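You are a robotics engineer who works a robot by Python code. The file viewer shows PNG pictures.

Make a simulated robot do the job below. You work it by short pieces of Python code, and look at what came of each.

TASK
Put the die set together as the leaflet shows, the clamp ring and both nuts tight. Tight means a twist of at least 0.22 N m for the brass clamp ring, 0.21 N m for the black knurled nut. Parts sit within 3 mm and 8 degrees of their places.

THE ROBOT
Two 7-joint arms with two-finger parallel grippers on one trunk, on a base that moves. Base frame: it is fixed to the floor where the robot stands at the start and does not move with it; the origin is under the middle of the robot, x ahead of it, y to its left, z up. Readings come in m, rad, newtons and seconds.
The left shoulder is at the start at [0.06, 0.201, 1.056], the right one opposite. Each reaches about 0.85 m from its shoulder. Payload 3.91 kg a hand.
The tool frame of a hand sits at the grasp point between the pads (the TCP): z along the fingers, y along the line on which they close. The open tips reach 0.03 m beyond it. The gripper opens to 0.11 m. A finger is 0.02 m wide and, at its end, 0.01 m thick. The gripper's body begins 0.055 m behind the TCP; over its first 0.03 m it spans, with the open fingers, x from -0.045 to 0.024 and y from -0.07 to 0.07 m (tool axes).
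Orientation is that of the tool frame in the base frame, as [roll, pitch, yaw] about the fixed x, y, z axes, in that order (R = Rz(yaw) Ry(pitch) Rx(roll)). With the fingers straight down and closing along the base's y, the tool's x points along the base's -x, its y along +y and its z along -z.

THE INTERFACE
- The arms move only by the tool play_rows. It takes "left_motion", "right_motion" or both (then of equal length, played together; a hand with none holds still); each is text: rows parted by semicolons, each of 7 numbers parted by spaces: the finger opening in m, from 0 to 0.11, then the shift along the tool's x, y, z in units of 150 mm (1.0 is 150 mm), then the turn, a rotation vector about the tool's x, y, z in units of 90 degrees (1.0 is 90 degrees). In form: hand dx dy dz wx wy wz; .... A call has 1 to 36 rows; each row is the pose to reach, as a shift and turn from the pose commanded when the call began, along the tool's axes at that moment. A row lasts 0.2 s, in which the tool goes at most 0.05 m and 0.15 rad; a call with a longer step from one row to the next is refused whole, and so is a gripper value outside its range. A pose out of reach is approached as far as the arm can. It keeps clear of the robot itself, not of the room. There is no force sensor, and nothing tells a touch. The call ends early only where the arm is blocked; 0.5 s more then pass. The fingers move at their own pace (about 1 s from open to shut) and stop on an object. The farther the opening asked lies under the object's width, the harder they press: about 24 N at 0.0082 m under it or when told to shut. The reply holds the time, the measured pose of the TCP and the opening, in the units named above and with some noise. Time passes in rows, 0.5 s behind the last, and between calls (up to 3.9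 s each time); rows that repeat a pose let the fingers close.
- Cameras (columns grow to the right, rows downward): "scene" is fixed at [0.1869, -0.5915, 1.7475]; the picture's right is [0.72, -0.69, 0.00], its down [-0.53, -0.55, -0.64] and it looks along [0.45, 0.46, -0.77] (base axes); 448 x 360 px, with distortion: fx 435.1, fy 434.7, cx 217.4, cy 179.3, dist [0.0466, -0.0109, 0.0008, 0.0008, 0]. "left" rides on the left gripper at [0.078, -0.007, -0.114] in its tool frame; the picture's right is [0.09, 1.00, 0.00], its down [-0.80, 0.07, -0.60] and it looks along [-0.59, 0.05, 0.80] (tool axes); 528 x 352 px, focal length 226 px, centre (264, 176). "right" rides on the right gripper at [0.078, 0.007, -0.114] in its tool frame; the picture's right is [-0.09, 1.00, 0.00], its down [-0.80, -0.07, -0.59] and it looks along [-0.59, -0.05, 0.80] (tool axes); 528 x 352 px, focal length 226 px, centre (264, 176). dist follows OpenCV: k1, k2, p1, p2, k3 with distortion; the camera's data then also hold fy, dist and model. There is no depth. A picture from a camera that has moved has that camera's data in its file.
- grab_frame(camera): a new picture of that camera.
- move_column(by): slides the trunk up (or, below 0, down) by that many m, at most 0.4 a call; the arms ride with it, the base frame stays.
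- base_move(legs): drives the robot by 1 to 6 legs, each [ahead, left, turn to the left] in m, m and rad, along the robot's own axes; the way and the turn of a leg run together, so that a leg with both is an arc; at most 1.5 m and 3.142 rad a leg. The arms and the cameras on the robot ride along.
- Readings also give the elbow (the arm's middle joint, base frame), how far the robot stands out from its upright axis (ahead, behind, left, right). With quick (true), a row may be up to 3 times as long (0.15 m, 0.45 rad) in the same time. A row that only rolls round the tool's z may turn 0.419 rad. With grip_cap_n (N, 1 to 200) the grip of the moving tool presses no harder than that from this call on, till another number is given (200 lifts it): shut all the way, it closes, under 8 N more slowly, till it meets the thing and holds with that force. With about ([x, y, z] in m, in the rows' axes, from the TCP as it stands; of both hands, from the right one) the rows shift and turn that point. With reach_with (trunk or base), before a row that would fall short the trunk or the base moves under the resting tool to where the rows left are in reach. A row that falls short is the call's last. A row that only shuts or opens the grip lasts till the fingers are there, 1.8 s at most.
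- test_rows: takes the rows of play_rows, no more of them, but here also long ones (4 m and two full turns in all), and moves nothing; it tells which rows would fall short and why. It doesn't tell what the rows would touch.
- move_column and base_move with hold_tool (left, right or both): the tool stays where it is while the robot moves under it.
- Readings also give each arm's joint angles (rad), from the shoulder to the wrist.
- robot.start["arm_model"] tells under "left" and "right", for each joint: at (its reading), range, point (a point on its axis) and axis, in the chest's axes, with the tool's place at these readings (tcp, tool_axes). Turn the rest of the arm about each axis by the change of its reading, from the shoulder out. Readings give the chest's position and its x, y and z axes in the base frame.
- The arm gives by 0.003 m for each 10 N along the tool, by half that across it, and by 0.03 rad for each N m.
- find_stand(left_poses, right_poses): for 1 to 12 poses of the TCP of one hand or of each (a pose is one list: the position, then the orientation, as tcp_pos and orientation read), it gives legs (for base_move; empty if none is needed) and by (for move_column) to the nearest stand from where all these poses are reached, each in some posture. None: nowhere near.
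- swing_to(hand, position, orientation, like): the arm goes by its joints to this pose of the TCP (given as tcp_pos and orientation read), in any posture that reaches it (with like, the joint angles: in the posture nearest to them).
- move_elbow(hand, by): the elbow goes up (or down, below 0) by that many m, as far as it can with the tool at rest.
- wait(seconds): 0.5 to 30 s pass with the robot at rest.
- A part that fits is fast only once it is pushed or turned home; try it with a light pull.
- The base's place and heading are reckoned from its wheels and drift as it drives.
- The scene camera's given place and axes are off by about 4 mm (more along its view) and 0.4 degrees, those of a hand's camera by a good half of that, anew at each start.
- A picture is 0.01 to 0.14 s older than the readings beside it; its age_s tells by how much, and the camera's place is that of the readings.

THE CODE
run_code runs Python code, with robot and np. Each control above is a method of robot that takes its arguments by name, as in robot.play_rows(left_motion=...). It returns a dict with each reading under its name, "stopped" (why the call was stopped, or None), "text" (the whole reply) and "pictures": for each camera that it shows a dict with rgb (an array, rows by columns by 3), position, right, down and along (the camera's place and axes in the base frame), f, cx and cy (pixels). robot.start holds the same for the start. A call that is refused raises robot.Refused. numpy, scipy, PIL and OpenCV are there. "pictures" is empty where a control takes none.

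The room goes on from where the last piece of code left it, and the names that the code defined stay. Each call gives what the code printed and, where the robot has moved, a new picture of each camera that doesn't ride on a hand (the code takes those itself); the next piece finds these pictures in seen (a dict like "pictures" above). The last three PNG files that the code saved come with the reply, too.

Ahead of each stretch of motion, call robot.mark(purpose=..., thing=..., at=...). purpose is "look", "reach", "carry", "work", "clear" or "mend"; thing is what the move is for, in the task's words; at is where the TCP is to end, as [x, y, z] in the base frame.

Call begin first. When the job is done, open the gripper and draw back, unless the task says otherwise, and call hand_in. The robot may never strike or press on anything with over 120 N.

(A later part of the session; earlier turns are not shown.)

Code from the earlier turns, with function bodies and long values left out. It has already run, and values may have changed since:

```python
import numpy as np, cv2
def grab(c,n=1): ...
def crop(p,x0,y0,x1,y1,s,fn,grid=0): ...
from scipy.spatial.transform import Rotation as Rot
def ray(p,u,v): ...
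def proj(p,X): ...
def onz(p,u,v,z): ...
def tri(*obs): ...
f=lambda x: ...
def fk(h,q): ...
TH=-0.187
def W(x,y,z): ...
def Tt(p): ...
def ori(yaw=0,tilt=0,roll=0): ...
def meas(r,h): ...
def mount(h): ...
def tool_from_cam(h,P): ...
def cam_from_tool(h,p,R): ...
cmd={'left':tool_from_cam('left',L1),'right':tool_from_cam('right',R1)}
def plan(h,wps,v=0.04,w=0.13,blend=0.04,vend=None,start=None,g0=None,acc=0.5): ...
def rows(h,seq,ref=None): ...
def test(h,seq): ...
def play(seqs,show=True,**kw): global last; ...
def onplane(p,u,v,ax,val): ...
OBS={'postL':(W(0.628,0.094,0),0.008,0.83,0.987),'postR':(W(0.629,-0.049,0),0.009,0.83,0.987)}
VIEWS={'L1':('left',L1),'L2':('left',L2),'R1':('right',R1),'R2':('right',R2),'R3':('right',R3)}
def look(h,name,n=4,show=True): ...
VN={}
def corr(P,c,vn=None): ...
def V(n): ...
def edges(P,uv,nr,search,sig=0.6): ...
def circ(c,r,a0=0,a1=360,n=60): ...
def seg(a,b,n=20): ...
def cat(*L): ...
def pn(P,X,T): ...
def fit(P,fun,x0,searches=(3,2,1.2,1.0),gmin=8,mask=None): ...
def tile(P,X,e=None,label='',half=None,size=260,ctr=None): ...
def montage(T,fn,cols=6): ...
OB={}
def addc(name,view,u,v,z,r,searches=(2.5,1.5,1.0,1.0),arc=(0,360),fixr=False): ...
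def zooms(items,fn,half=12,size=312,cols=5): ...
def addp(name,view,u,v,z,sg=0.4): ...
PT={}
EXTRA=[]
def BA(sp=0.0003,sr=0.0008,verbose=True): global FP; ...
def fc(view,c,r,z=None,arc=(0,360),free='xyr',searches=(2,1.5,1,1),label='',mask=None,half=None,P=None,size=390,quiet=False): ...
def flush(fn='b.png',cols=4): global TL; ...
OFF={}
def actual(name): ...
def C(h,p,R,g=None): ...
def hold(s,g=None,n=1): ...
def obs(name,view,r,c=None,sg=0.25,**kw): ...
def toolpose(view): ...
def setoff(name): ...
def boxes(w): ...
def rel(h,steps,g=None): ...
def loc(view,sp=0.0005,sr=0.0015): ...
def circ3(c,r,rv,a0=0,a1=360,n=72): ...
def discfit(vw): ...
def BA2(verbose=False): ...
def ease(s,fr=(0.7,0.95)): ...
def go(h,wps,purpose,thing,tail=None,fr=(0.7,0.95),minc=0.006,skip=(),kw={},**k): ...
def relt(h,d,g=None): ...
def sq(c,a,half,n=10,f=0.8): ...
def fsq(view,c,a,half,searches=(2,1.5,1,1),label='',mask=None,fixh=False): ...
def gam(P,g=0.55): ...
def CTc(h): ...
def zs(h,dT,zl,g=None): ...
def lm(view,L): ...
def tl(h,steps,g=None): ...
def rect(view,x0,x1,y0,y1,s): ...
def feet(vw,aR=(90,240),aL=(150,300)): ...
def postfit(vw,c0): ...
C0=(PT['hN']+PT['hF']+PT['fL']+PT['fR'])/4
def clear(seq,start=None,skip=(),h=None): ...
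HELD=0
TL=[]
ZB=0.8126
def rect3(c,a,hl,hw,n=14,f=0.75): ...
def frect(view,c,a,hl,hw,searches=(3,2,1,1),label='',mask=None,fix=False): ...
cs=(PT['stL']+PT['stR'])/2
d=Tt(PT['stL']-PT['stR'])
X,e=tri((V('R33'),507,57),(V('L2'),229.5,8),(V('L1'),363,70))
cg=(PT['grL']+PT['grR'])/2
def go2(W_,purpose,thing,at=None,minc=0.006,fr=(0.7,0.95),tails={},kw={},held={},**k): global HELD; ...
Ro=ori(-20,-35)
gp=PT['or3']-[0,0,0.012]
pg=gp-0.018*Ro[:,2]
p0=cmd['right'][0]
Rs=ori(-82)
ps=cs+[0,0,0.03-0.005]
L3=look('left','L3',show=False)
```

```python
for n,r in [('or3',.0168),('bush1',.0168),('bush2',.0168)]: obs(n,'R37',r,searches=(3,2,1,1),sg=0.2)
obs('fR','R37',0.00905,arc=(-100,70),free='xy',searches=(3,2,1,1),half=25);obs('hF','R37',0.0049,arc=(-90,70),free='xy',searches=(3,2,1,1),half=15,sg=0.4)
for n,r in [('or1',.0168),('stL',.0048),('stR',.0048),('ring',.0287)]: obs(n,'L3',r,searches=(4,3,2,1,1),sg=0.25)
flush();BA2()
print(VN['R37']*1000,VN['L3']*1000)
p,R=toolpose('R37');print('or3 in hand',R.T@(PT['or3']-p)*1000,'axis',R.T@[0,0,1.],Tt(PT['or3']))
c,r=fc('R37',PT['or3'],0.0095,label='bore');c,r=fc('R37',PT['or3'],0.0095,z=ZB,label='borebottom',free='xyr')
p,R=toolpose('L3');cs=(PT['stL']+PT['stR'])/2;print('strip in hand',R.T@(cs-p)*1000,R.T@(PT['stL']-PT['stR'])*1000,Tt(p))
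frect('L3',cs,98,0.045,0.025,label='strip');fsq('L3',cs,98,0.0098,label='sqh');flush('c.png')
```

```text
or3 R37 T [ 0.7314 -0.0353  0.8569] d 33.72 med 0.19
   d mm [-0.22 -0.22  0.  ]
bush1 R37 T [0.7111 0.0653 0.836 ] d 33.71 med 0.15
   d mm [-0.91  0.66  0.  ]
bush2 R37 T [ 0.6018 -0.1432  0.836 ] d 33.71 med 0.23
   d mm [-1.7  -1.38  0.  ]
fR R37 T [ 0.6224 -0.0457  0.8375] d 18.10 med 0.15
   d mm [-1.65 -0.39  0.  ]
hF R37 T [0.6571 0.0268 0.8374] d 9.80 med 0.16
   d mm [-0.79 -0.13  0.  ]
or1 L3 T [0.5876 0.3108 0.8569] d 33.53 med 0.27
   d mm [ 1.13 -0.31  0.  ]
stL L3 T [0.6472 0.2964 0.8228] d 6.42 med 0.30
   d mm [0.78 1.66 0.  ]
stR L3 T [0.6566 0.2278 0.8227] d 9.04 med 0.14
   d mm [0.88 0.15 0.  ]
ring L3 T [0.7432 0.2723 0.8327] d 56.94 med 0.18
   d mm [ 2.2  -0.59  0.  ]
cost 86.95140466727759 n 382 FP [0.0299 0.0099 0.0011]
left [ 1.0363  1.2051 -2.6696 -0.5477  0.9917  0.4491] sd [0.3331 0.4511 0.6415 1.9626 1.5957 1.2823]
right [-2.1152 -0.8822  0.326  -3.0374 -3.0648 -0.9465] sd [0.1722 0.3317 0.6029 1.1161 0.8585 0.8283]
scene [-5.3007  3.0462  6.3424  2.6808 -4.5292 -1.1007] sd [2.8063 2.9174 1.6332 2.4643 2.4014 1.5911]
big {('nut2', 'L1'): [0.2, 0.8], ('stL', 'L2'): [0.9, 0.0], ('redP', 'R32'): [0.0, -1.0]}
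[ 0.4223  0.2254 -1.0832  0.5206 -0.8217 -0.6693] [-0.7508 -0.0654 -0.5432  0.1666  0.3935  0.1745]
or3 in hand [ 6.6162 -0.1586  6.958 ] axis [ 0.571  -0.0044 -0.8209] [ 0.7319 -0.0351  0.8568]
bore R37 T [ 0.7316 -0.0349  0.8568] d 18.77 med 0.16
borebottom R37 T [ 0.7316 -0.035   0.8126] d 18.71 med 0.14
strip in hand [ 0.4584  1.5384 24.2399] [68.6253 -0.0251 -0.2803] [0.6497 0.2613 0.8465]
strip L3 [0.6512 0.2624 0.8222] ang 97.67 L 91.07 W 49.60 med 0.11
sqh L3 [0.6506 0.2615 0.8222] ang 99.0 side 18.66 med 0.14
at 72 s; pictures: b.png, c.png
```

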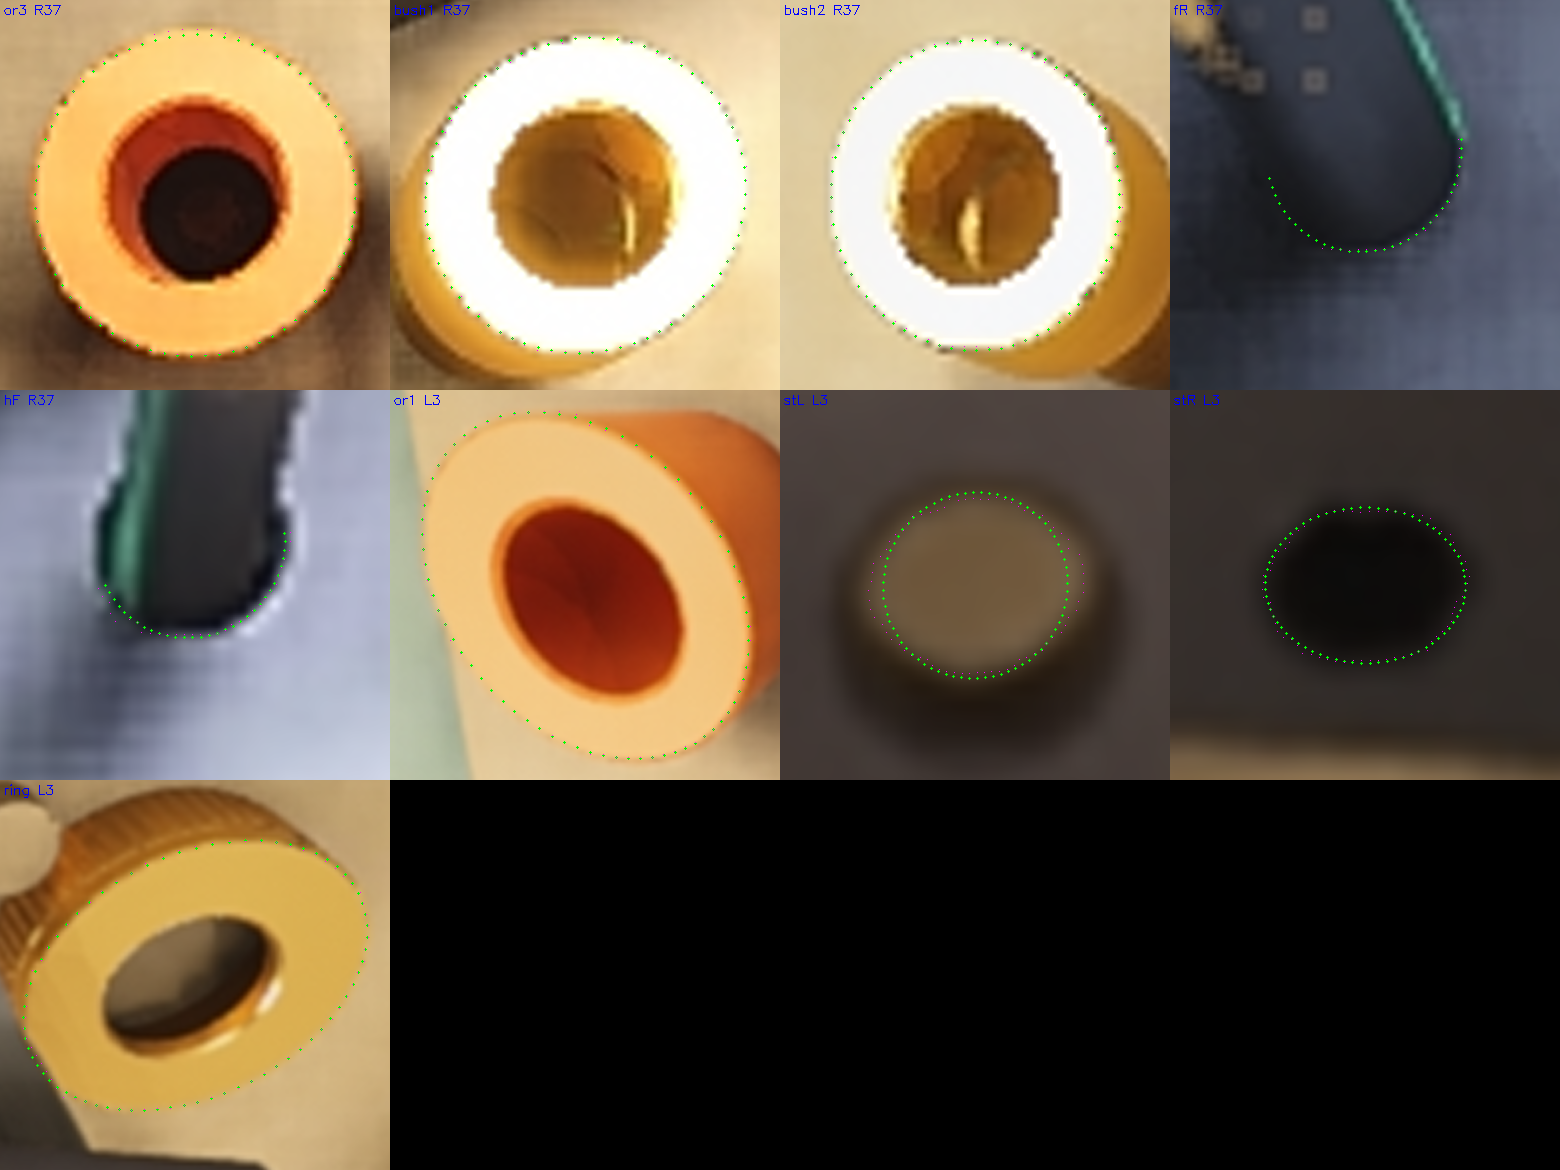

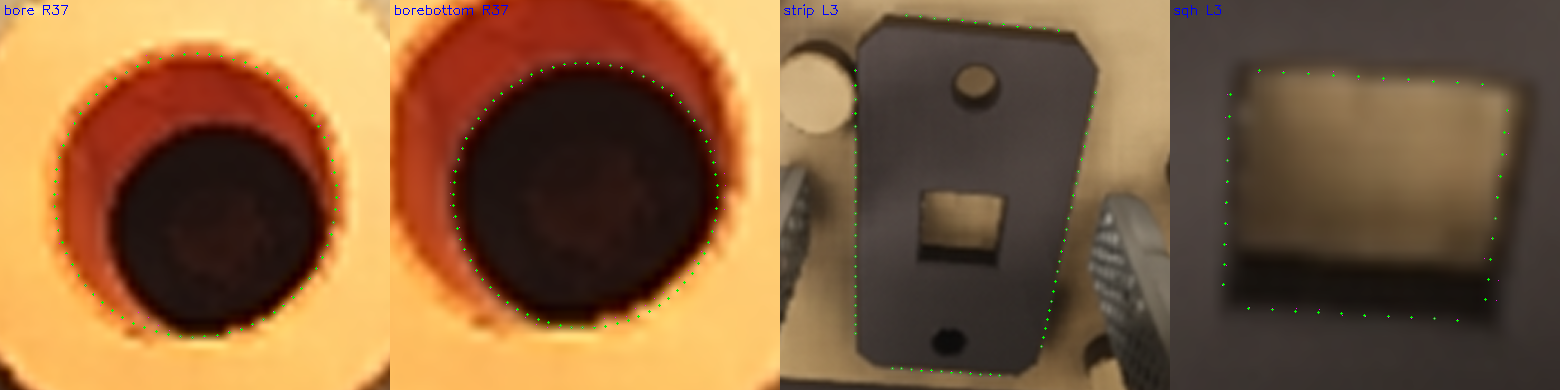

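```python
OB.pop(('stL','L3'));OB.pop(('stL','L2'));OB.pop(('redP','R32'));OB.pop(('nut2','L1'))
obs('stL','L3',0.0049,arc=(200,360),free='xy',searches=(1.5,1,1));TL=[];BA2()
p,R=toolpose('L3');cs=(PT['stL']+PT['stR'])/2;d=R.T@(cs-p)*1000;print(d)
robot.mark(purpose='reach',thing='an orange spacer and the stripper plate',at=pg.tolist())
play({'right':[relt('right',(0,-0.1,0),0.044),relt('right',(0,-0.1,0),0.044),relt('right',(0,-0.1,0),0.02)],'left':[relt('left',(d[0],d[1],2.3),0.06),relt('left',(d[0],d[1],2.3),0.058),relt('left',(d[0],d[1],2.3),0.036)]})
R38=look('right','R38');L4=look('left','L4',show=False);crop(L4,0,0,528,230,3,'c.png',20)
```

```text
stL L3 T [0.6469 0.2947 0.8222] d 9.80 med 0.26
   d mm [ 0.29 -1.07  0.  ]
cost 68.80533294678101 n 376 FP [0.0299 0.0099 0.0012]
left [ 1.073   1.1272 -2.7486 -0.9731  0.7957  0.0646] sd [0.3307 0.4475 0.6385 1.9376 1.5815 1.288 ]
right [-2.0852 -0.9173  0.2648 -3.2968 -3.2679 -0.8974] sd [0.1724 0.3311 0.5999 1.1146 0.8586 0.8291]
scene [-5.6774  2.0434  6.0435  1.8126 -4.1996 -0.9622] sd [2.8008 2.9259 1.6155 2.4737 2.3945 1.5877]
big {}
[-0.1715  1.6542 24.0991]
right t=73.3 T [ 0.7407 -0.0388  0.8601] err mm [-2.1762  0.8464  1.0527] rot [ 0.0011 -0.0018  0.0034] grip 0.0335 q [0.054, 1.189, 0.442, 1.145, -0.37, 1.471, 0.852] col [-0.5, 0.09]
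left t=73.3 T [0.651  0.2622 0.8444] err mm [-1.7429  3.0903  0.1155] rot [-0.0065  0.0009 -0.001 ] grip 0.0496 q [0.04, 0.586, -0.126, 2.046, -0.562, 0.525, -1.093] col [-0.5, 0.09]
R38 tcpT [ 0.7413 -0.0384  0.8589] err mm [-1.6126  1.26   -0.1739] rot [ 0.0017 -0.0022  0.0049]
L4 tcpT [0.6526 0.2623 0.8449] err mm [-0.1437  3.2315  0.6458] rot [-0.0057 -0.0002  0.0006]
at 73 s; pictures: scene, a.png, c.png
```

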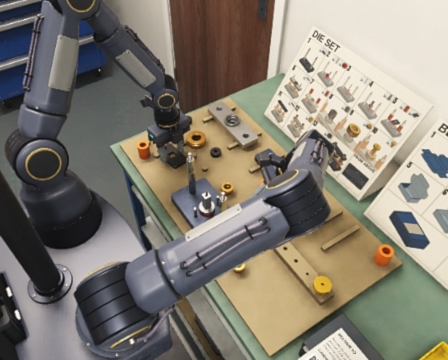

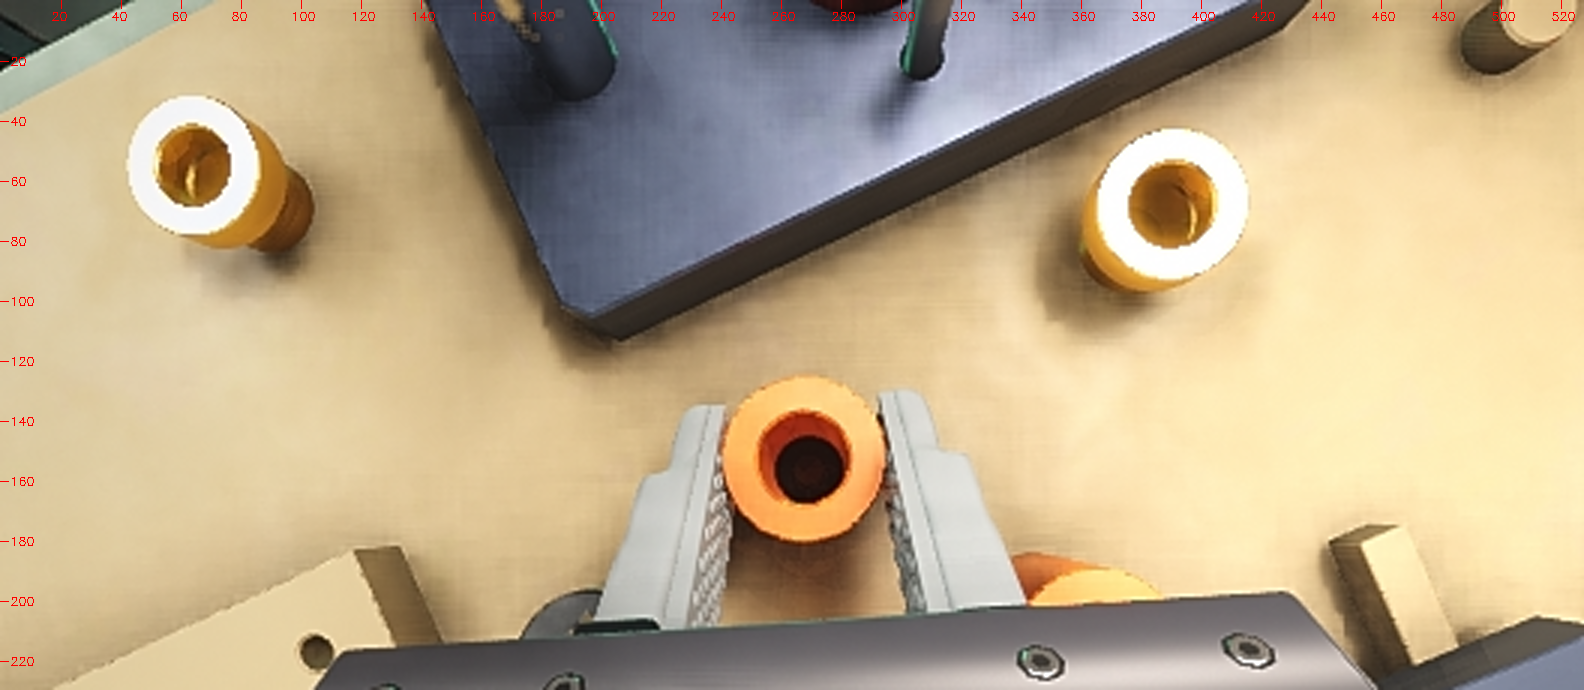

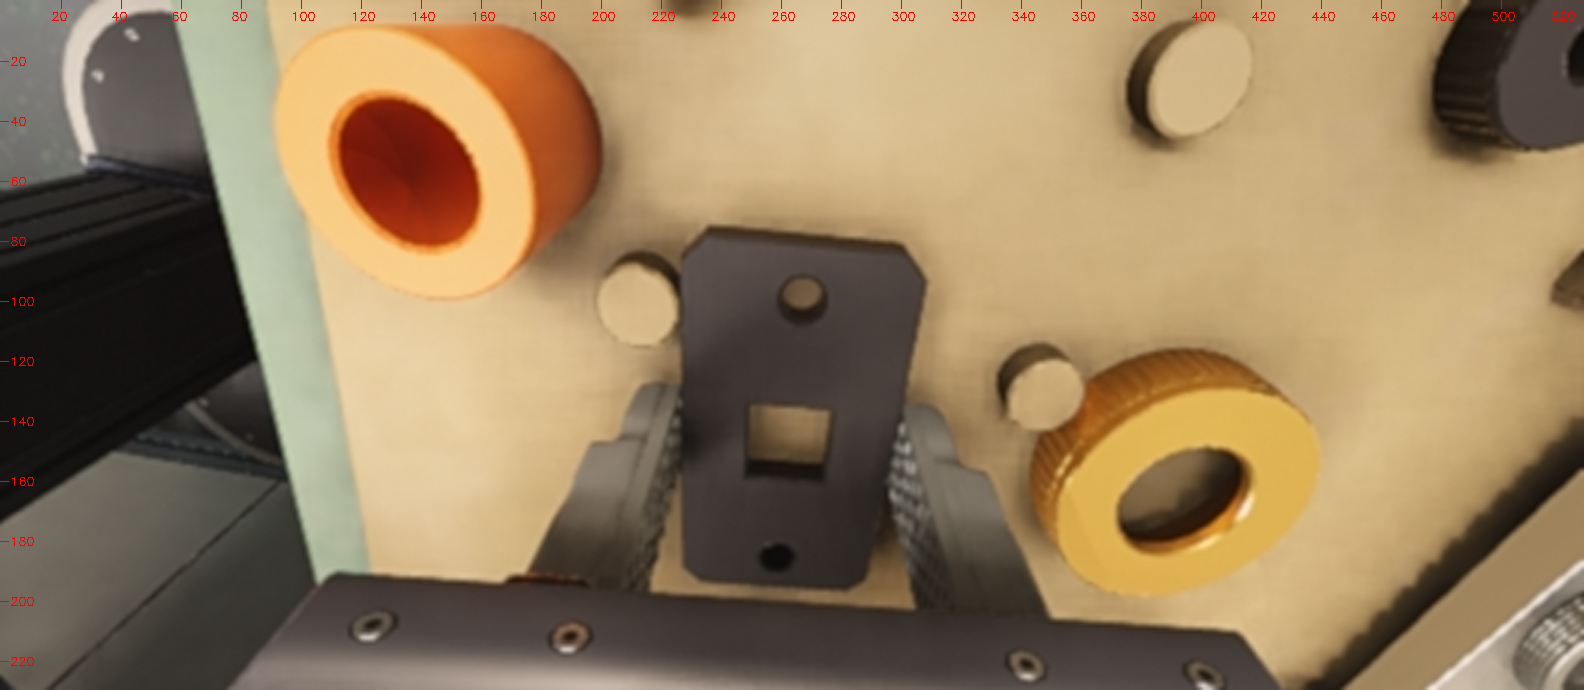

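```python
for n,vw,arc in(('poL','R32',(20,150)),('poR','R32',(-150,-20)),('poL','R33',(30,150)),('poR','R33',(-150,-30))):
    a={'poL':(170,300),'poR':(60,190)}[n]
    fc(vw,PT[n],0.0073,z=0.967,arc=a,free='zr',label='shoulder',half=25,searches=(3,2,1,1))
p,R=lm('R38',[('bush1',.0168),('bush2',.0168)]);TL=TL[:4]
def HK(vw):
    h,P=VIEWS[vw];K=dict(CTc(h));K['rgb']=P['rgb'];return K
def circA(c,r,ax,a0=0,a1=360,n=60):
    ax=np.array(ax)/np.linalg.norm(ax);u=np.array([1.,0,0]);u-=ax*(u@ax);u/=np.linalg.norm(u);v=np.cross(ax,u)
    a=np.radians(np.linspace(a0,a1,n,endpoint=(a1-a0<360)))[:,None];return c+r*(np.cos(a)*u+np.sin(a)*v),-np.sin(a)*u+np.cos(a)*v
def hcirc(vw,c,r,ax,arcs=[(0,360)],fixr=True,searches=(2,1.5,1,1),label=''):
    K=HK(vw);ax=np.array(ax)/np.linalg.norm(ax);u=np.array([1.,0,0]);u-=ax*(u@ax);u/=np.linalg.norm(u);v=np.cross(ax,u)
    fun=lambda x:cat(*[circA(c+x[0]*u+x[1]*v,r if fixr else x[2],ax,*a,n=max(10,int((a[1]-a[0])/6))) for a in arcs])
    x,m,e=fit(K,fun,[0,0,r],searches);TL.append(tile(K,fun(x)[0],e,label+vw,size=390));cc=c+x[0]*u+x[1]*v
    print(label,vw,cc*1000,'d %.2f med %.2f'%(x[2]*2000,m));return cc
ax=R.T@[0,0,1.];top=R.T@(PT['or3']-p)
top=hcirc('R38',top,0.0168,ax,fixr=False,label='top');bot=hcirc('R38',top-0.0443*ax,0.00936,ax,label='bot')
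print('axis tilt',Tt(R@(top-bot))/0.0443)
flush()
```

```text
shoulder R32 T [0.6242 0.0989 0.9684] d 16.03 med 0.12
shoulder R32 T [ 0.6241 -0.0452  0.9676] d 14.87 med 0.12
shoulder R33 T [0.6242 0.0989 0.9698] d 18.18 med 0.16
shoulder R33 T [ 0.6241 -0.0452  0.9676] d 14.92 med 0.12
   d mm [-0.04  0.3   0.  ]
   d mm [0.23 0.07 0.  ]
loc R38 [-0.1433 -0.1849 -0.0849 -0.3658  0.2599 -0.8423] res [-0.1  0.3  0.  -0.3]
R38 vis tcp [ 0.7412 -0.0386  0.8588] err [-1.7173  1.0502 -0.26  ] rot [ 1.2887 -2.0438  4.009 ]
top R38 [7.1275 0.105  7.299 ] d 33.33 med 0.19
bot R38 [-17.9501  -0.0631  43.8186] d 18.72 med 0.14
axis tilt [ 0.0068 -0.0018  1.    ]
at 73 s; pictures: b.png
```

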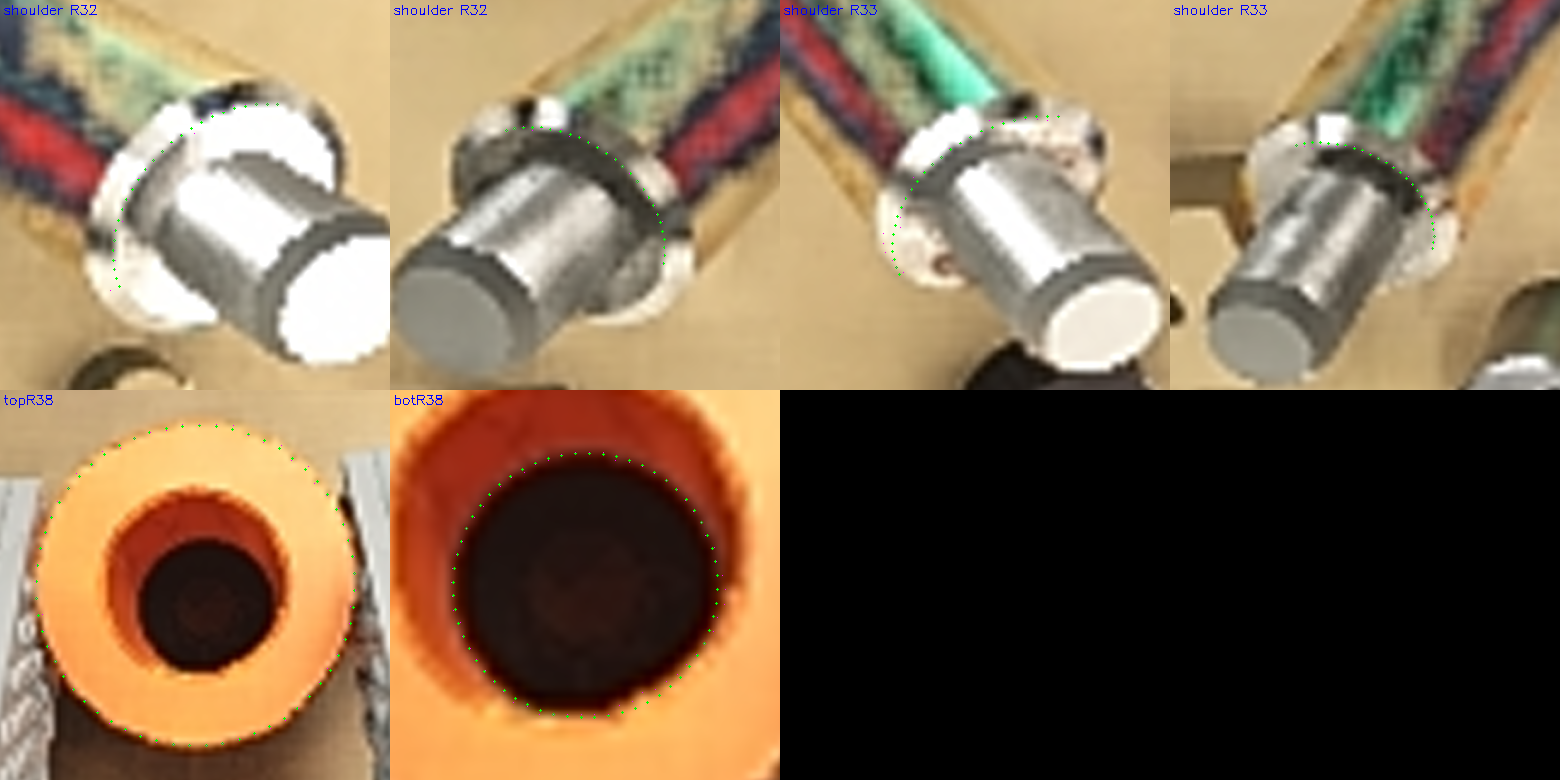

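```python
ZS=0.9676
def upright(R,ax):
    a=R@(ax/np.linalg.norm(ax));v=np.cross(a,[0,0,1.]);return Rot.from_rotvec(v).as_matrix()@R
Rd=upright(R,(top-bot)*0.5+ax*0.0443*0.5)
OFF['right']=(W(1.6,-1.0,-0.5)/1000,Rot.from_rotvec(W(0.001,0.001,-0.004)).as_matrix())
def at(X,z): return np.array([X[0],X[1],z])
tg=at(PT['poR'],ZS+0.004)-Rd@bot;p0=cmd['right'][0];HELD=0.0335
go('right',[(p0+[0,0,0.06],None,None),C('right',tg+W(0.06,0.003,0.028),Rd),C('right',tg+[0,0,0.028],Rd),C('right',tg,Rd)],'carry','an orange spacer',acc=0.34,fr=(0.7,0.95,1),blend=0.02)
R39=look('right','R39')
```

```text
clear (0.0085, 'postR', 'f2', 11) rows 12 every row is in reach
right t=76.0 T [ 0.6343 -0.0486  1.0174] err mm [-0.9038  1.1342  0.0526] rot [-0.0002  0.0027  0.0034] grip 0.0335 q [0.058, 0.688, 0.543, 1.583, -0.173, 1.515, 0.99] col [-0.5, 0.09]
R39 tcpT [ 0.6343 -0.049   1.0177] err mm [-0.9167  0.7315  0.3304] rot [-0.001   0.0013  0.0034]
at 76 s; pictures: scene, a.png
```

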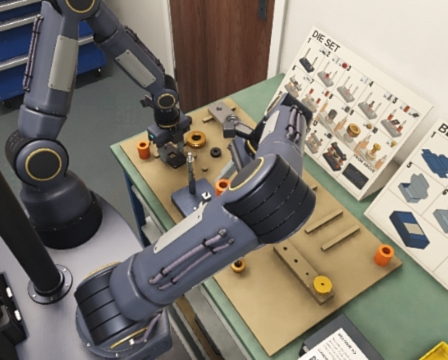

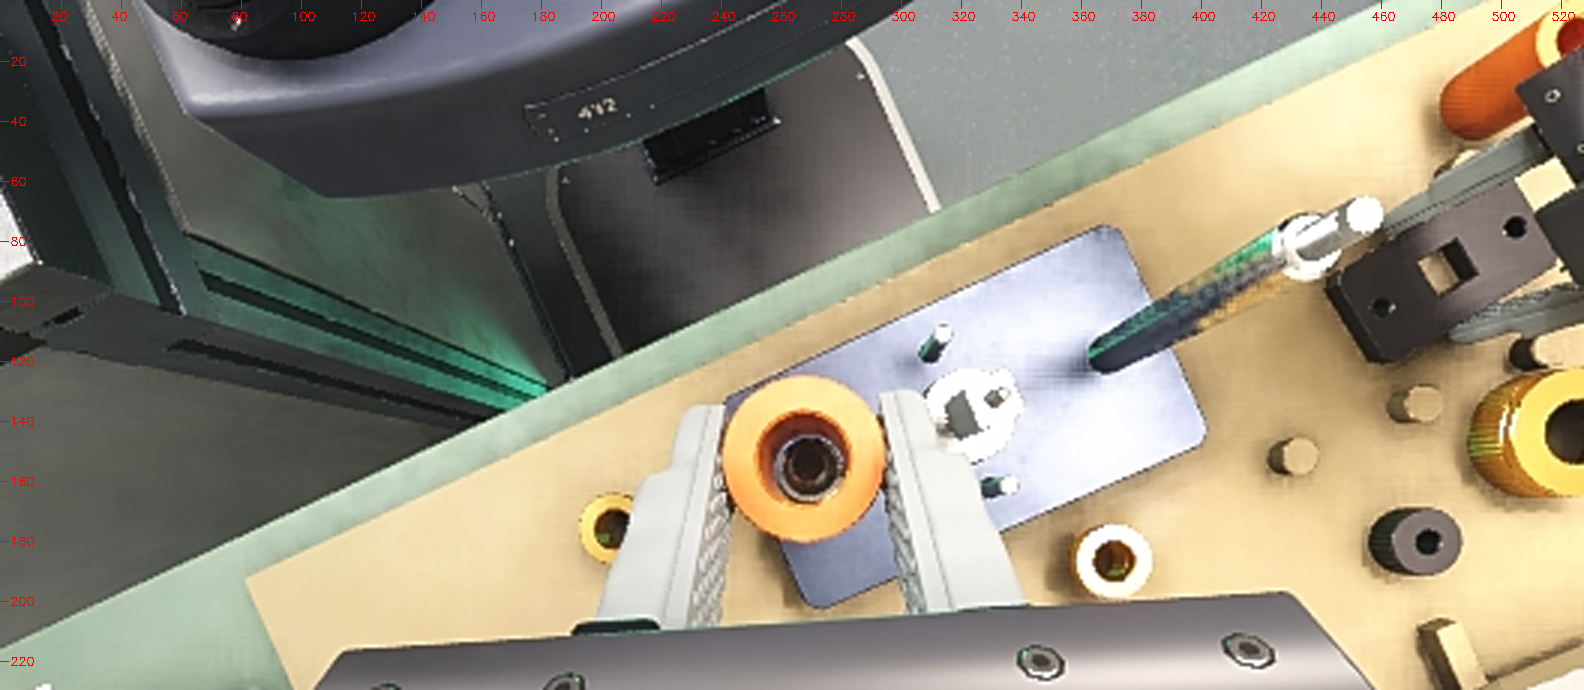

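```python
obs('fL','R39',0.00905,arc=(-170,-10),free='xy',searches=(3,2,1,1),half=15,sg=0.4)
p,R=lm('R39',[('poL',.0041),('bush1',.0168),('nut2',.0152)])
top2=hcirc('R39',top,0.0167,ax,label='top')
print('post axis rel bottom',Tt(at(PT['poR'],(p+R@bot)[2])-(p+R@bot))*1000,'bottom z',(p+R@bot)[2],'tilt',Tt(R@(top-bot))/0.0443)
TL.append(tile(gam(V('R39')),np.vstack([circ(PT['poR'],0.005)[0],circ(at(PT['poR'],ZS),0.0075)[0]]),None,'pred',half=20,size=390))
TL.append(tile(gam(V('R39')),circ(PT['poR'],0.02)[0][:1],None,'raw',half=20,size=390,ctr=proj(V('R39'),PT['poR'])[0]))
flush()
```

```text
fL R39 T [0.6246 0.0995 0.8377] d 18.10 med 0.14
   d mm [0.39 0.65 0.  ]
   d mm [0.41 0.62 0.  ]
   d mm [0.82 0.27 0.  ]
   d mm [0.87 0.72 0.  ]
loc R39 [-0.4231 -0.0425 -0.5157 -0.3064  0.56    0.2559] res [-0.2  0.4  0.   0.1  0.1 -0.5 -0.2 -0. ]
R39 vis tcp [ 0.6339 -0.0491  1.0172] err [-1.3251  0.6114 -0.187 ] rot [-1.3824  1.8206  3.6197]
top R39 [7.4526 0.1397 7.5258] d 33.40 med 0.17
post axis rel bottom [-0.1459  0.4028  0.    ] bottom z 0.9709386553677477 tilt [ 0.0062 -0.0005  1.    ]
at 76 s; pictures: b.png
```

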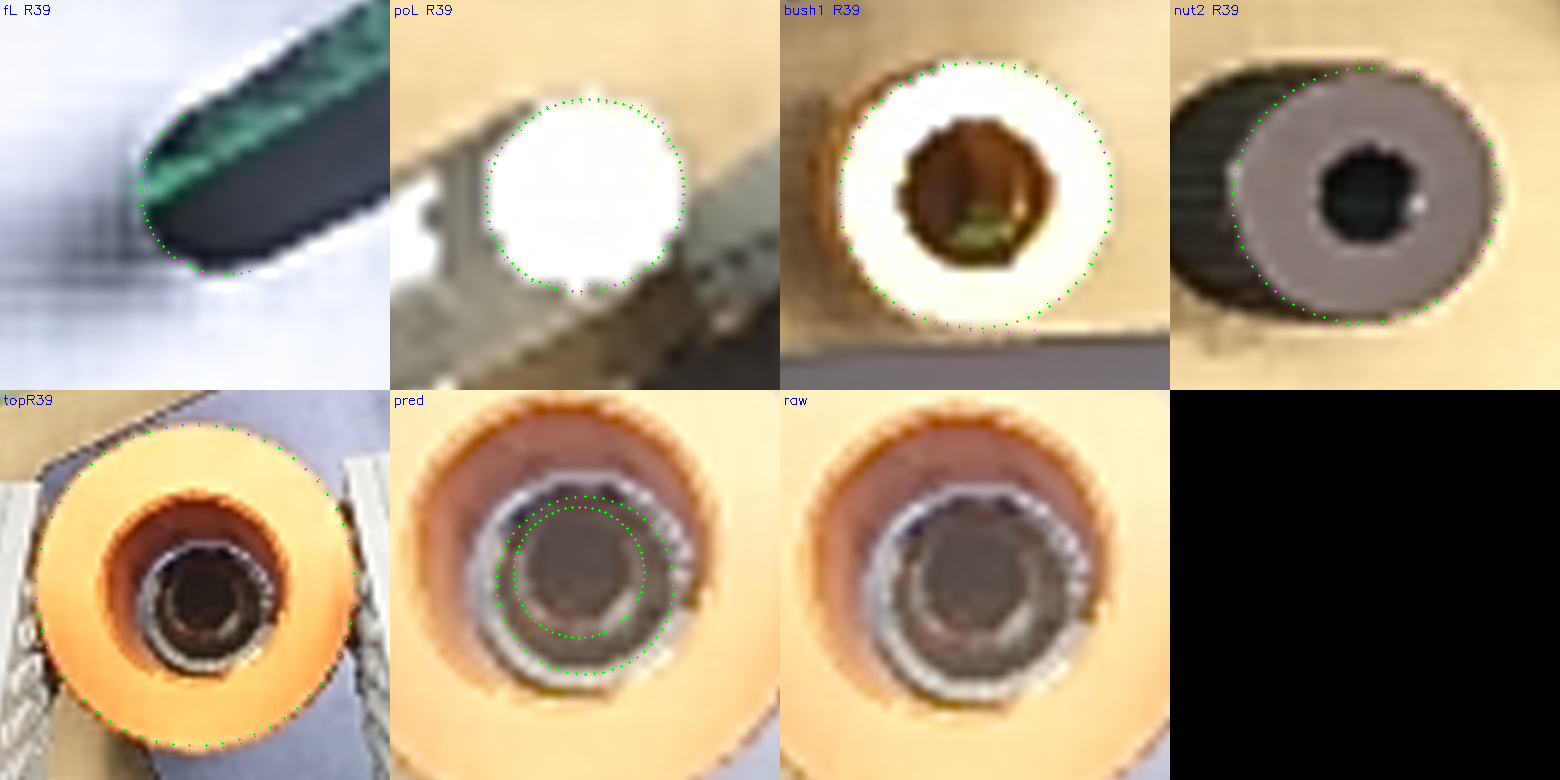

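```python
robot.mark(purpose='carry',thing='an orange spacer',at=(at(PT['fR'],0.8375)-Rd@bot).tolist())
play({'right':zs('right',(-0.2,0.1),[-2,-4.5,-7,-9])}); R40=look('right','R40',show=False)
p,R=lm('R40',[('poL',.0041),('bush1',.0168),('nut2',.0152)]);TL=[]
top2=hcirc('R40',top,0.0167,ax,label='top')
print('post axis rel bottom',Tt(at(PT['poR'],(p+R@bot)[2])-(p+R@bot))*1000,'bottom z',(p+R@bot)[2]);TL=[]
```

```text
right t=77.2 T [ 0.6339 -0.0492  1.0097] err mm [-1.1021  0.45    1.3526] rot [-0.0002  0.0027  0.0034] grip 0.0335 q [0.059, 0.698, 0.538, 1.593, -0.18, 1.496, 0.984] col [-0.5, 0.09]
R40 tcpT [ 0.634  -0.0493  1.0096] err mm [-0.9521  0.3965  1.225 ] rot [0.0004 0.0021 0.0025]
   d mm [0.5 0.1 0. ]
   d mm [0.68 0.01 0.  ]
   d mm [0.8 0.2 0. ]
loc R40 [-0.4488  0.1638 -0.164  -0.1634  0.5435  0.2464] res [ 0.1  0.   0.  -0.1 -0.2 -0.1]
R40 vis tcp [ 0.6336 -0.0492  1.0094] err [-1.4241  0.4744  1.0596] rot [0.1537 2.612  2.72  ]
top R40 [7.4389 0.1352 7.5163] d 33.40 med 0.16
post axis rel bottom [0.1866 0.3603 0.    ] bottom z 0.9631984777450867
at 77 s; pictures: scene
```

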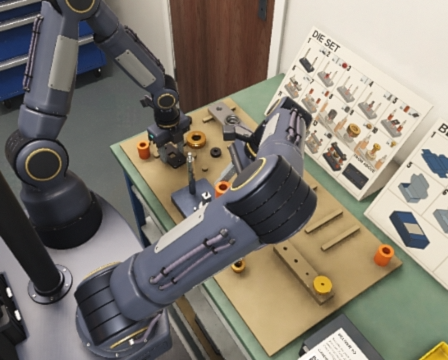

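```python
p0=cmd['right'][0];dz=0.8375-(p+R@bot)[2]
go('right',[(p0+W(0.4,-0.1,0)/1000+[0,0,dz-0.0003],None,None)],'carry','an orange spacer',v=0.025,fr=(0.8,),minc=0.004)
R41=look('right','R41')
p,R=lm('R41',[('bush2',.0168),('bush1',.0168)]);TL=[]
top2=hcirc('R41',top,0.0167,ax,label='top')
print('post axis rel bottom',Tt(at(PT['poR'],(p+R@bot)[2])-(p+R@bot))*1000,'bottom z',(p+R@bot)[2]);TL=[]
```

```text
clear (0.0084, 'postR', 'f2', 1) rows 8 every row is in reach
right t=79.0 T [ 0.6344 -0.049   0.8847] err mm [-1.0294  0.7412  2.351 ] rot [0.0005 0.0024 0.0048] grip 0.0335 q [0.096, 0.92, 0.442, 1.662, -0.302, 1.225, 0.932] col [-0.5, 0.09]
R41 tcpT [ 0.633  -0.0482  0.8849] err mm [-2.4434  1.5523  2.5182] rot [0.0009 0.0013 0.004 ]
   d mm [-1.2  0.   0. ]
   d mm [-0.32  1.56  0.  ]
loc R41 [ 0.7555 -0.8548 -1.3368 -0.2261  0.0467  0.0971] res [ 0.2  0.2 -0.3  0.1]
R41 vis tcp [ 0.6339 -0.0489  0.8835] err [-1.5423  0.853   1.181 ] rot [0.672  1.3477 4.1348]
top R41 [7.0051 0.0444 7.2135] d 33.40 med 0.40
post axis rel bottom [-0.1485  0.0713  0.    ] bottom z 0.8373110497640796
at 79 s; pictures: scene, a.png
```

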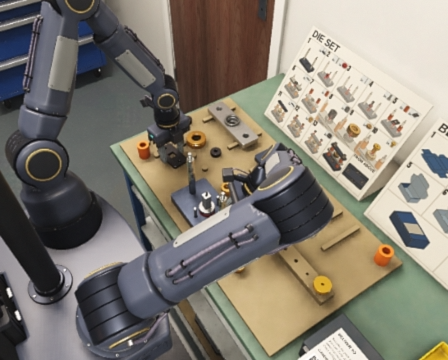

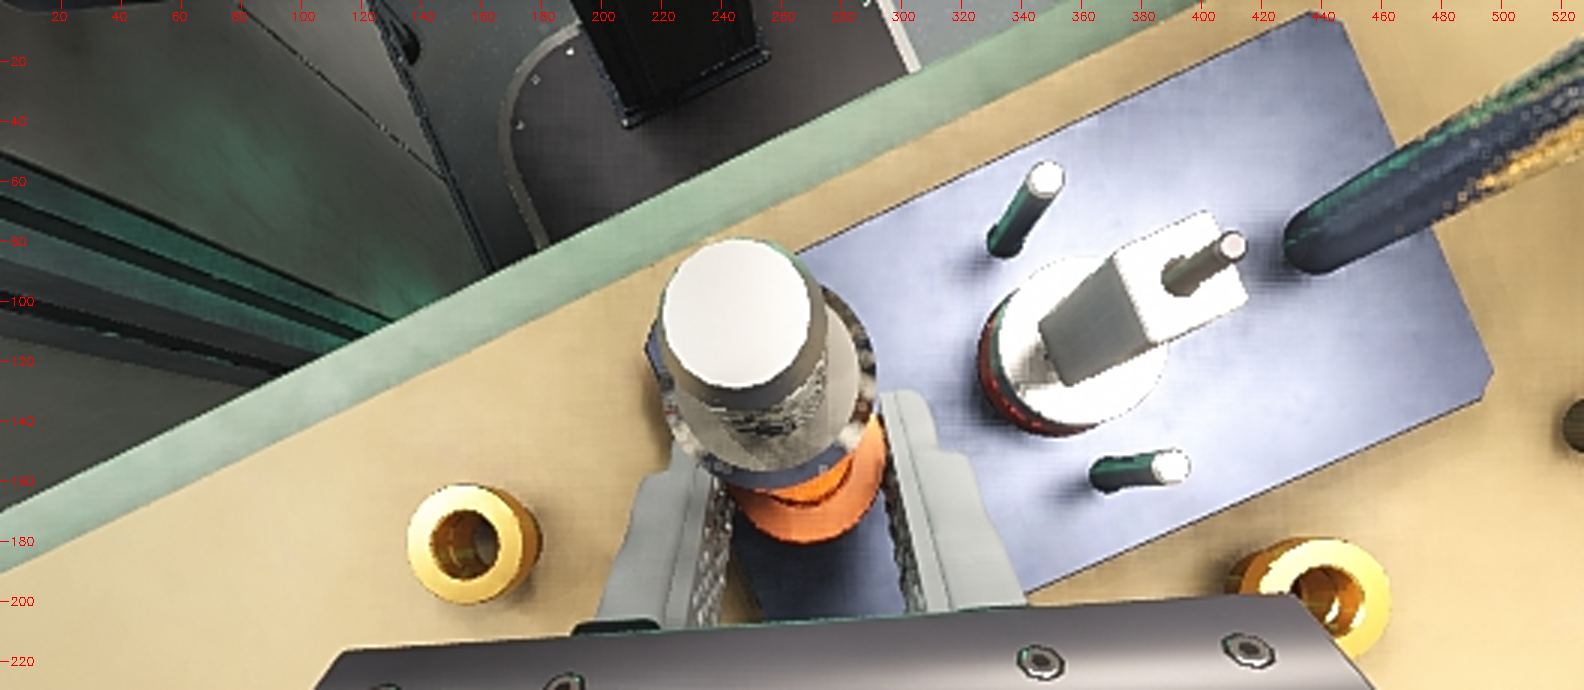

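```python
obs('poR','R41',0.004,searches=(5,3,2,1,1),sg=0.4);obs('fL','R41',0.00905,arc=(-170,-10),free='xy',searches=(3,2,1,1),half=20,sg=0.4)
PT['pN']=PT['hN']+[0,0,0.033];PT['pF']=PT['hF']+[0,0,0.033]
obs('pN','R41',0.004,free='xy');obs('pF','R41',0.004,free='xy');obs('pN','R35',0.004,free='xy');obs('pN','R33',0.004,free='xy');obs('pF','R39',0.004,free='xy');obs('pN','R39',0.004,free='xy')
EXTRA.append(lambda X:(X('pN')[2]-X('pF')[2])/0.0002)
BA2();print([ (k,Tt(PT[k])) for k in('pN','pF','hN','hF','poL','poR')])
c,r=fc('R41',PT['ndP'],0.00245,label='nd');
p,R=lm('L4',[('or1',.0168),('ring',.0285)])
def stripfit(vw,x0):
    K=HK(vw)
    def fun(x):
        M=Rot.from_rotvec([0,x[4]*30,x[3]*30]).as_matrix();c=np.array([x[0],x[1],x[2]]);t=0.0096
        X,T=cat(seg([-.036,.0249,0],[-.016,.0249,0],10),seg([.014,.0249,0],[.038,.0249,0],14),seg([-.036,-.0249,0],[-.016,-.0249,0],10),seg([.014,-.0249,0],[.038,-.0249,0],14),
          seg([-.045,-.017,0],[-.045,.017,0],14),seg([.045,-.017,t],[.045,.017,t],14),seg([.0097,-.007,0],[.0097,.007,0],8),seg([-.0097,-.007,t],[-.0097,.007,t],8))
        return X@M.T+c,T@M.T
    z=x0[2];f2=lambda y:fun([y[0],y[1],z,y[2],y[3]])
    y,m,e=fit(K,f2,[x0[0],x0[1],x0[3],x0[4]],(2,1.5,1,1),gmin=4);TL.append(tile(gam(K),f2(y)[0],e,vw,size=390));x=np.array([y[0],y[1],z,y[2],y[3]])
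    print(vw,'strip',x[:3]*1000,'yaw,pitch deg',np.degrees(x[3:]*30),m);return x
cs=(PT['stL']+PT['stR'])/2;sx=stripfit('L4',np.r_[R.T@(cs-p),0,0]);print(R.T@(cs-p),R.T@[0,0,1.])
flush()
```

```text
poR R41 T [ 0.6241 -0.0451  0.9854] d 7.80 med 0.13
   d mm [0.03 0.09 0.  ]
fL R41 T [0.6242 0.0987 0.8377] d 18.10 med 0.14
   d mm [-0.07 -0.17  0.  ]
pN R41 T [0.59   0.0262 0.8707] d 8.00 med 0.36
   d mm [ 0.01 -0.47  0.  ]
pF R41 T [0.6575 0.0265 0.8706] d 8.00 med 0.44
   d mm [-0.55 -0.31  0.  ]
pN R35 T [0.5897 0.0271 0.8707] d 8.00 med 0.16
   d mm [-0.25  0.38  0.  ]
pN R33 T [0.5897 0.0272 0.8707] d 8.00 med 0.64
   d mm [-0.21  0.5   0.  ]
pF R39 T [0.6582 0.0271 0.8706] d 8.00 med 0.29
   d mm [0.21 0.27 0.  ]
pN R39 T [0.5899 0.0279 0.8707] d 8.00 med 0.22
   d mm [-0.08  1.14  0.  ]
cost 78.85482751086408 n 411 FP [0.0297 0.0099 0.0011]
left [ 1.0844  1.2067 -2.7413 -0.9108  0.7469  0.0017] sd [0.3282 0.4277 0.5799 1.9047 1.5693 1.2778]
right [-2.0481 -0.7997  0.3038 -3.058  -3.4739 -0.8343] sd [0.1585 0.2925 0.5062 0.9351 0.7609 0.8018]
scene [-5.8088  1.5949  6.0186  1.5014 -4.044  -0.864 ] sd [2.7783 2.8795 1.585  2.4344 2.3684 1.5784]
big {}
[('pN', array([0.5899, 0.0272, 0.8698])), ('pF', array([0.6579, 0.0271, 0.8698])), ('hN', array([0.59  , 0.0268, 0.8377])), ('hF', array([0.6581, 0.0269, 0.8377])), ('poL', array([0.6243, 0.099 , 0.9855])), ('poR', array([ 0.6242, -0.0451,  0.9855]))]
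nd R41 T [0.6246 0.0273 0.9146] d 3.45 med 0.11
   d mm [0.85 0.55 0.  ]
   d mm [1.7  1.15 0.  ]
loc L4 [-1.443  -0.7021 -0.5474 -0.4948 -0.246  -3.0062] res [ 0.2 -0.4 -0.7  0.9]
L4 vis tcp [0.6513 0.2614 0.8444] err [-1.4335  2.2748  0.0986] rot [-6.1496 -0.5197 -2.4168]
L4 strip [ 0.1662 -0.285  21.7933] yaw,pitch deg [-0.1654  1.9213] 0.17429067833109657
[0.0002 0.     0.0218] [-0.0058  0.0021 -1.    ]
at 79 s; pictures: b.png
```

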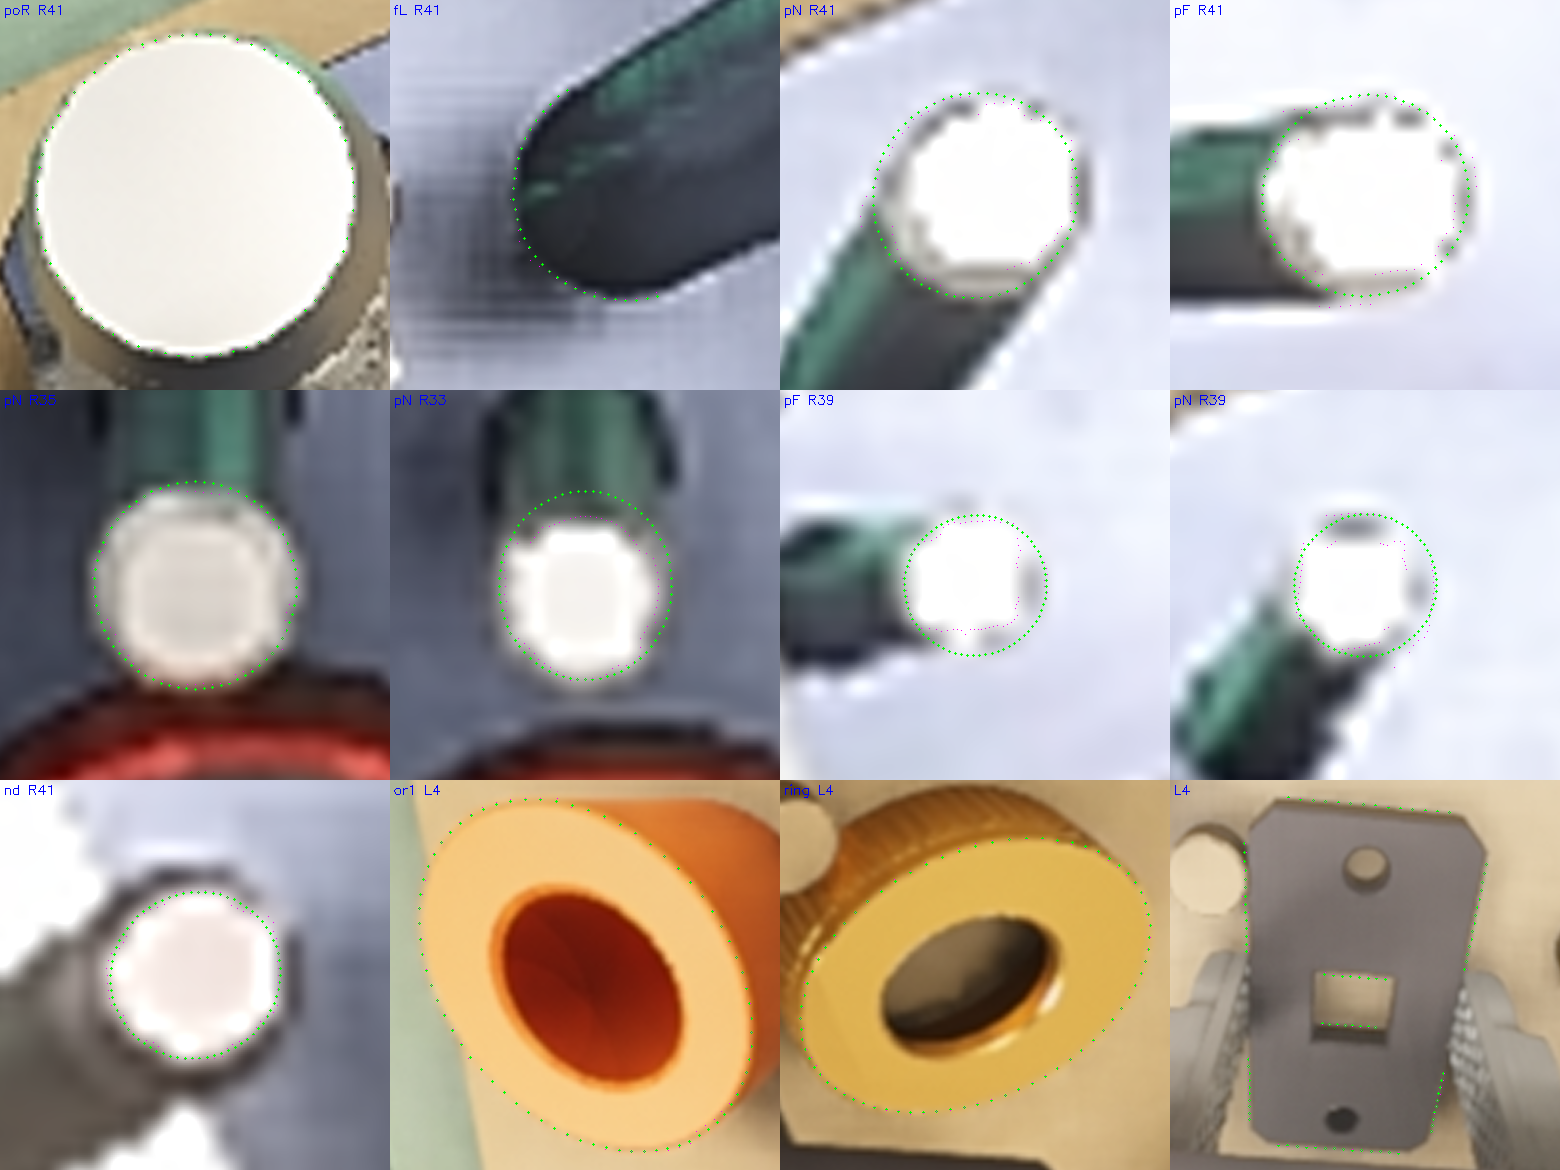

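```python
robot.mark(purpose='clear',thing='an orange spacer',at=cmd['right'][0].tolist())
play({'right':rel('right',[(0,0,0.5)],g=0.05)});HELD=0
OBS['spR']=(PT['fR'],0.017,0.8375,0.8825)
p0,R0_=cmd['right'];Rr=ori(0);pr=PT['or4']+[0,0,0.03-0.017]
OFF['right']=(W(1.7,-1.0,-0.3)/1000,Rot.from_rotvec(W(0.002,-0.004,-0.002)).as_matrix())
OFF['left']=(W(1.3,-2.4,-0.2)/1000,Rot.from_rotvec(W(0.004,0.0,0.0)).as_matrix())
Rl=ori(0);sb=np.array([0.0002,-0.0002,0.0218+0.0096]);ZSQ=0.8997
tg=at(C0,ZSQ+0.003)-Rl@sb;l0=cmd['left'][0]
go2({'left':[(l0+[0,0,0.07],None,None),C('left',W(0.675,0.18,1.03),ori(-45)),C('left',W(0.665,0.08,1.04),ori(-10)),C('left',tg+[0,0,0.085],Rl),C('left',tg,Rl)],
     'right':[(p0-0.06*R0_[:,2],None,0.05),C('right',W(0.80,-0.16,0.96),ori(-12,-18),0.052),C('right',pr+[0,0,0.06],Rr,0.052),C('right',pr,Rr,0.052)]},
    'carry','the stripper plate',held={'left':0.05},minc=0.005,fr=(0.7,0.95,1),acc=0.4,blend=0.04)
L5=look('left','L5');R42=look('right','R42',show=False);crop(R42,0,0,528,230,3,'c.png',20)
```

```text
right t=79.8 T [ 0.6339 -0.0505  0.883 ] err mm [-1.4569 -0.7645  0.151 ] rot [-0.0018  0.0033  0.0055] grip 0.0503 q [0.096, 0.922, 0.44, 1.66, -0.304, 1.225, 0.932] col [-0.5, 0.09]
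left clear (0.0061, 'postR', 'body', 17) rows 20 every row is in reach
right clear (0.0076, 'spR', 'f1', 0) rows 17 every row is in reach
left t=84.6 T [0.6242 0.028  0.9358] err mm [-1.3281  3.4031  1.9   ] rot [-0.0014  0.     -0.0016] grip 0.0496 q [-0.702, 0.623, -0.148, 1.932, -0.288, 0.806, 0.789] col [-0.5, 0.09]
right t=84.6 T [ 0.9037 -0.3102  0.872 ] err mm [-1.7603  0.3118  2.3598] rot [-0.0004  0.003   0.0014] grip 0.0514 q [0.316, 1.105, 0.367, 0.803, -0.707, 1.278, 0.068] col [-0.5, 0.09]
L5 tcpT [0.6238 0.0261 0.9337] err mm [-1.6502  1.4833 -0.1983] rot [-0.0034  0.0026 -0.0022]
R42 tcpT [ 0.9031 -0.3089  0.8712] err mm [-2.4227  1.5592  1.5384] rot [-0.0012  0.0004  0.0028]
at 85 s; pictures: scene, a.png, c.png
```

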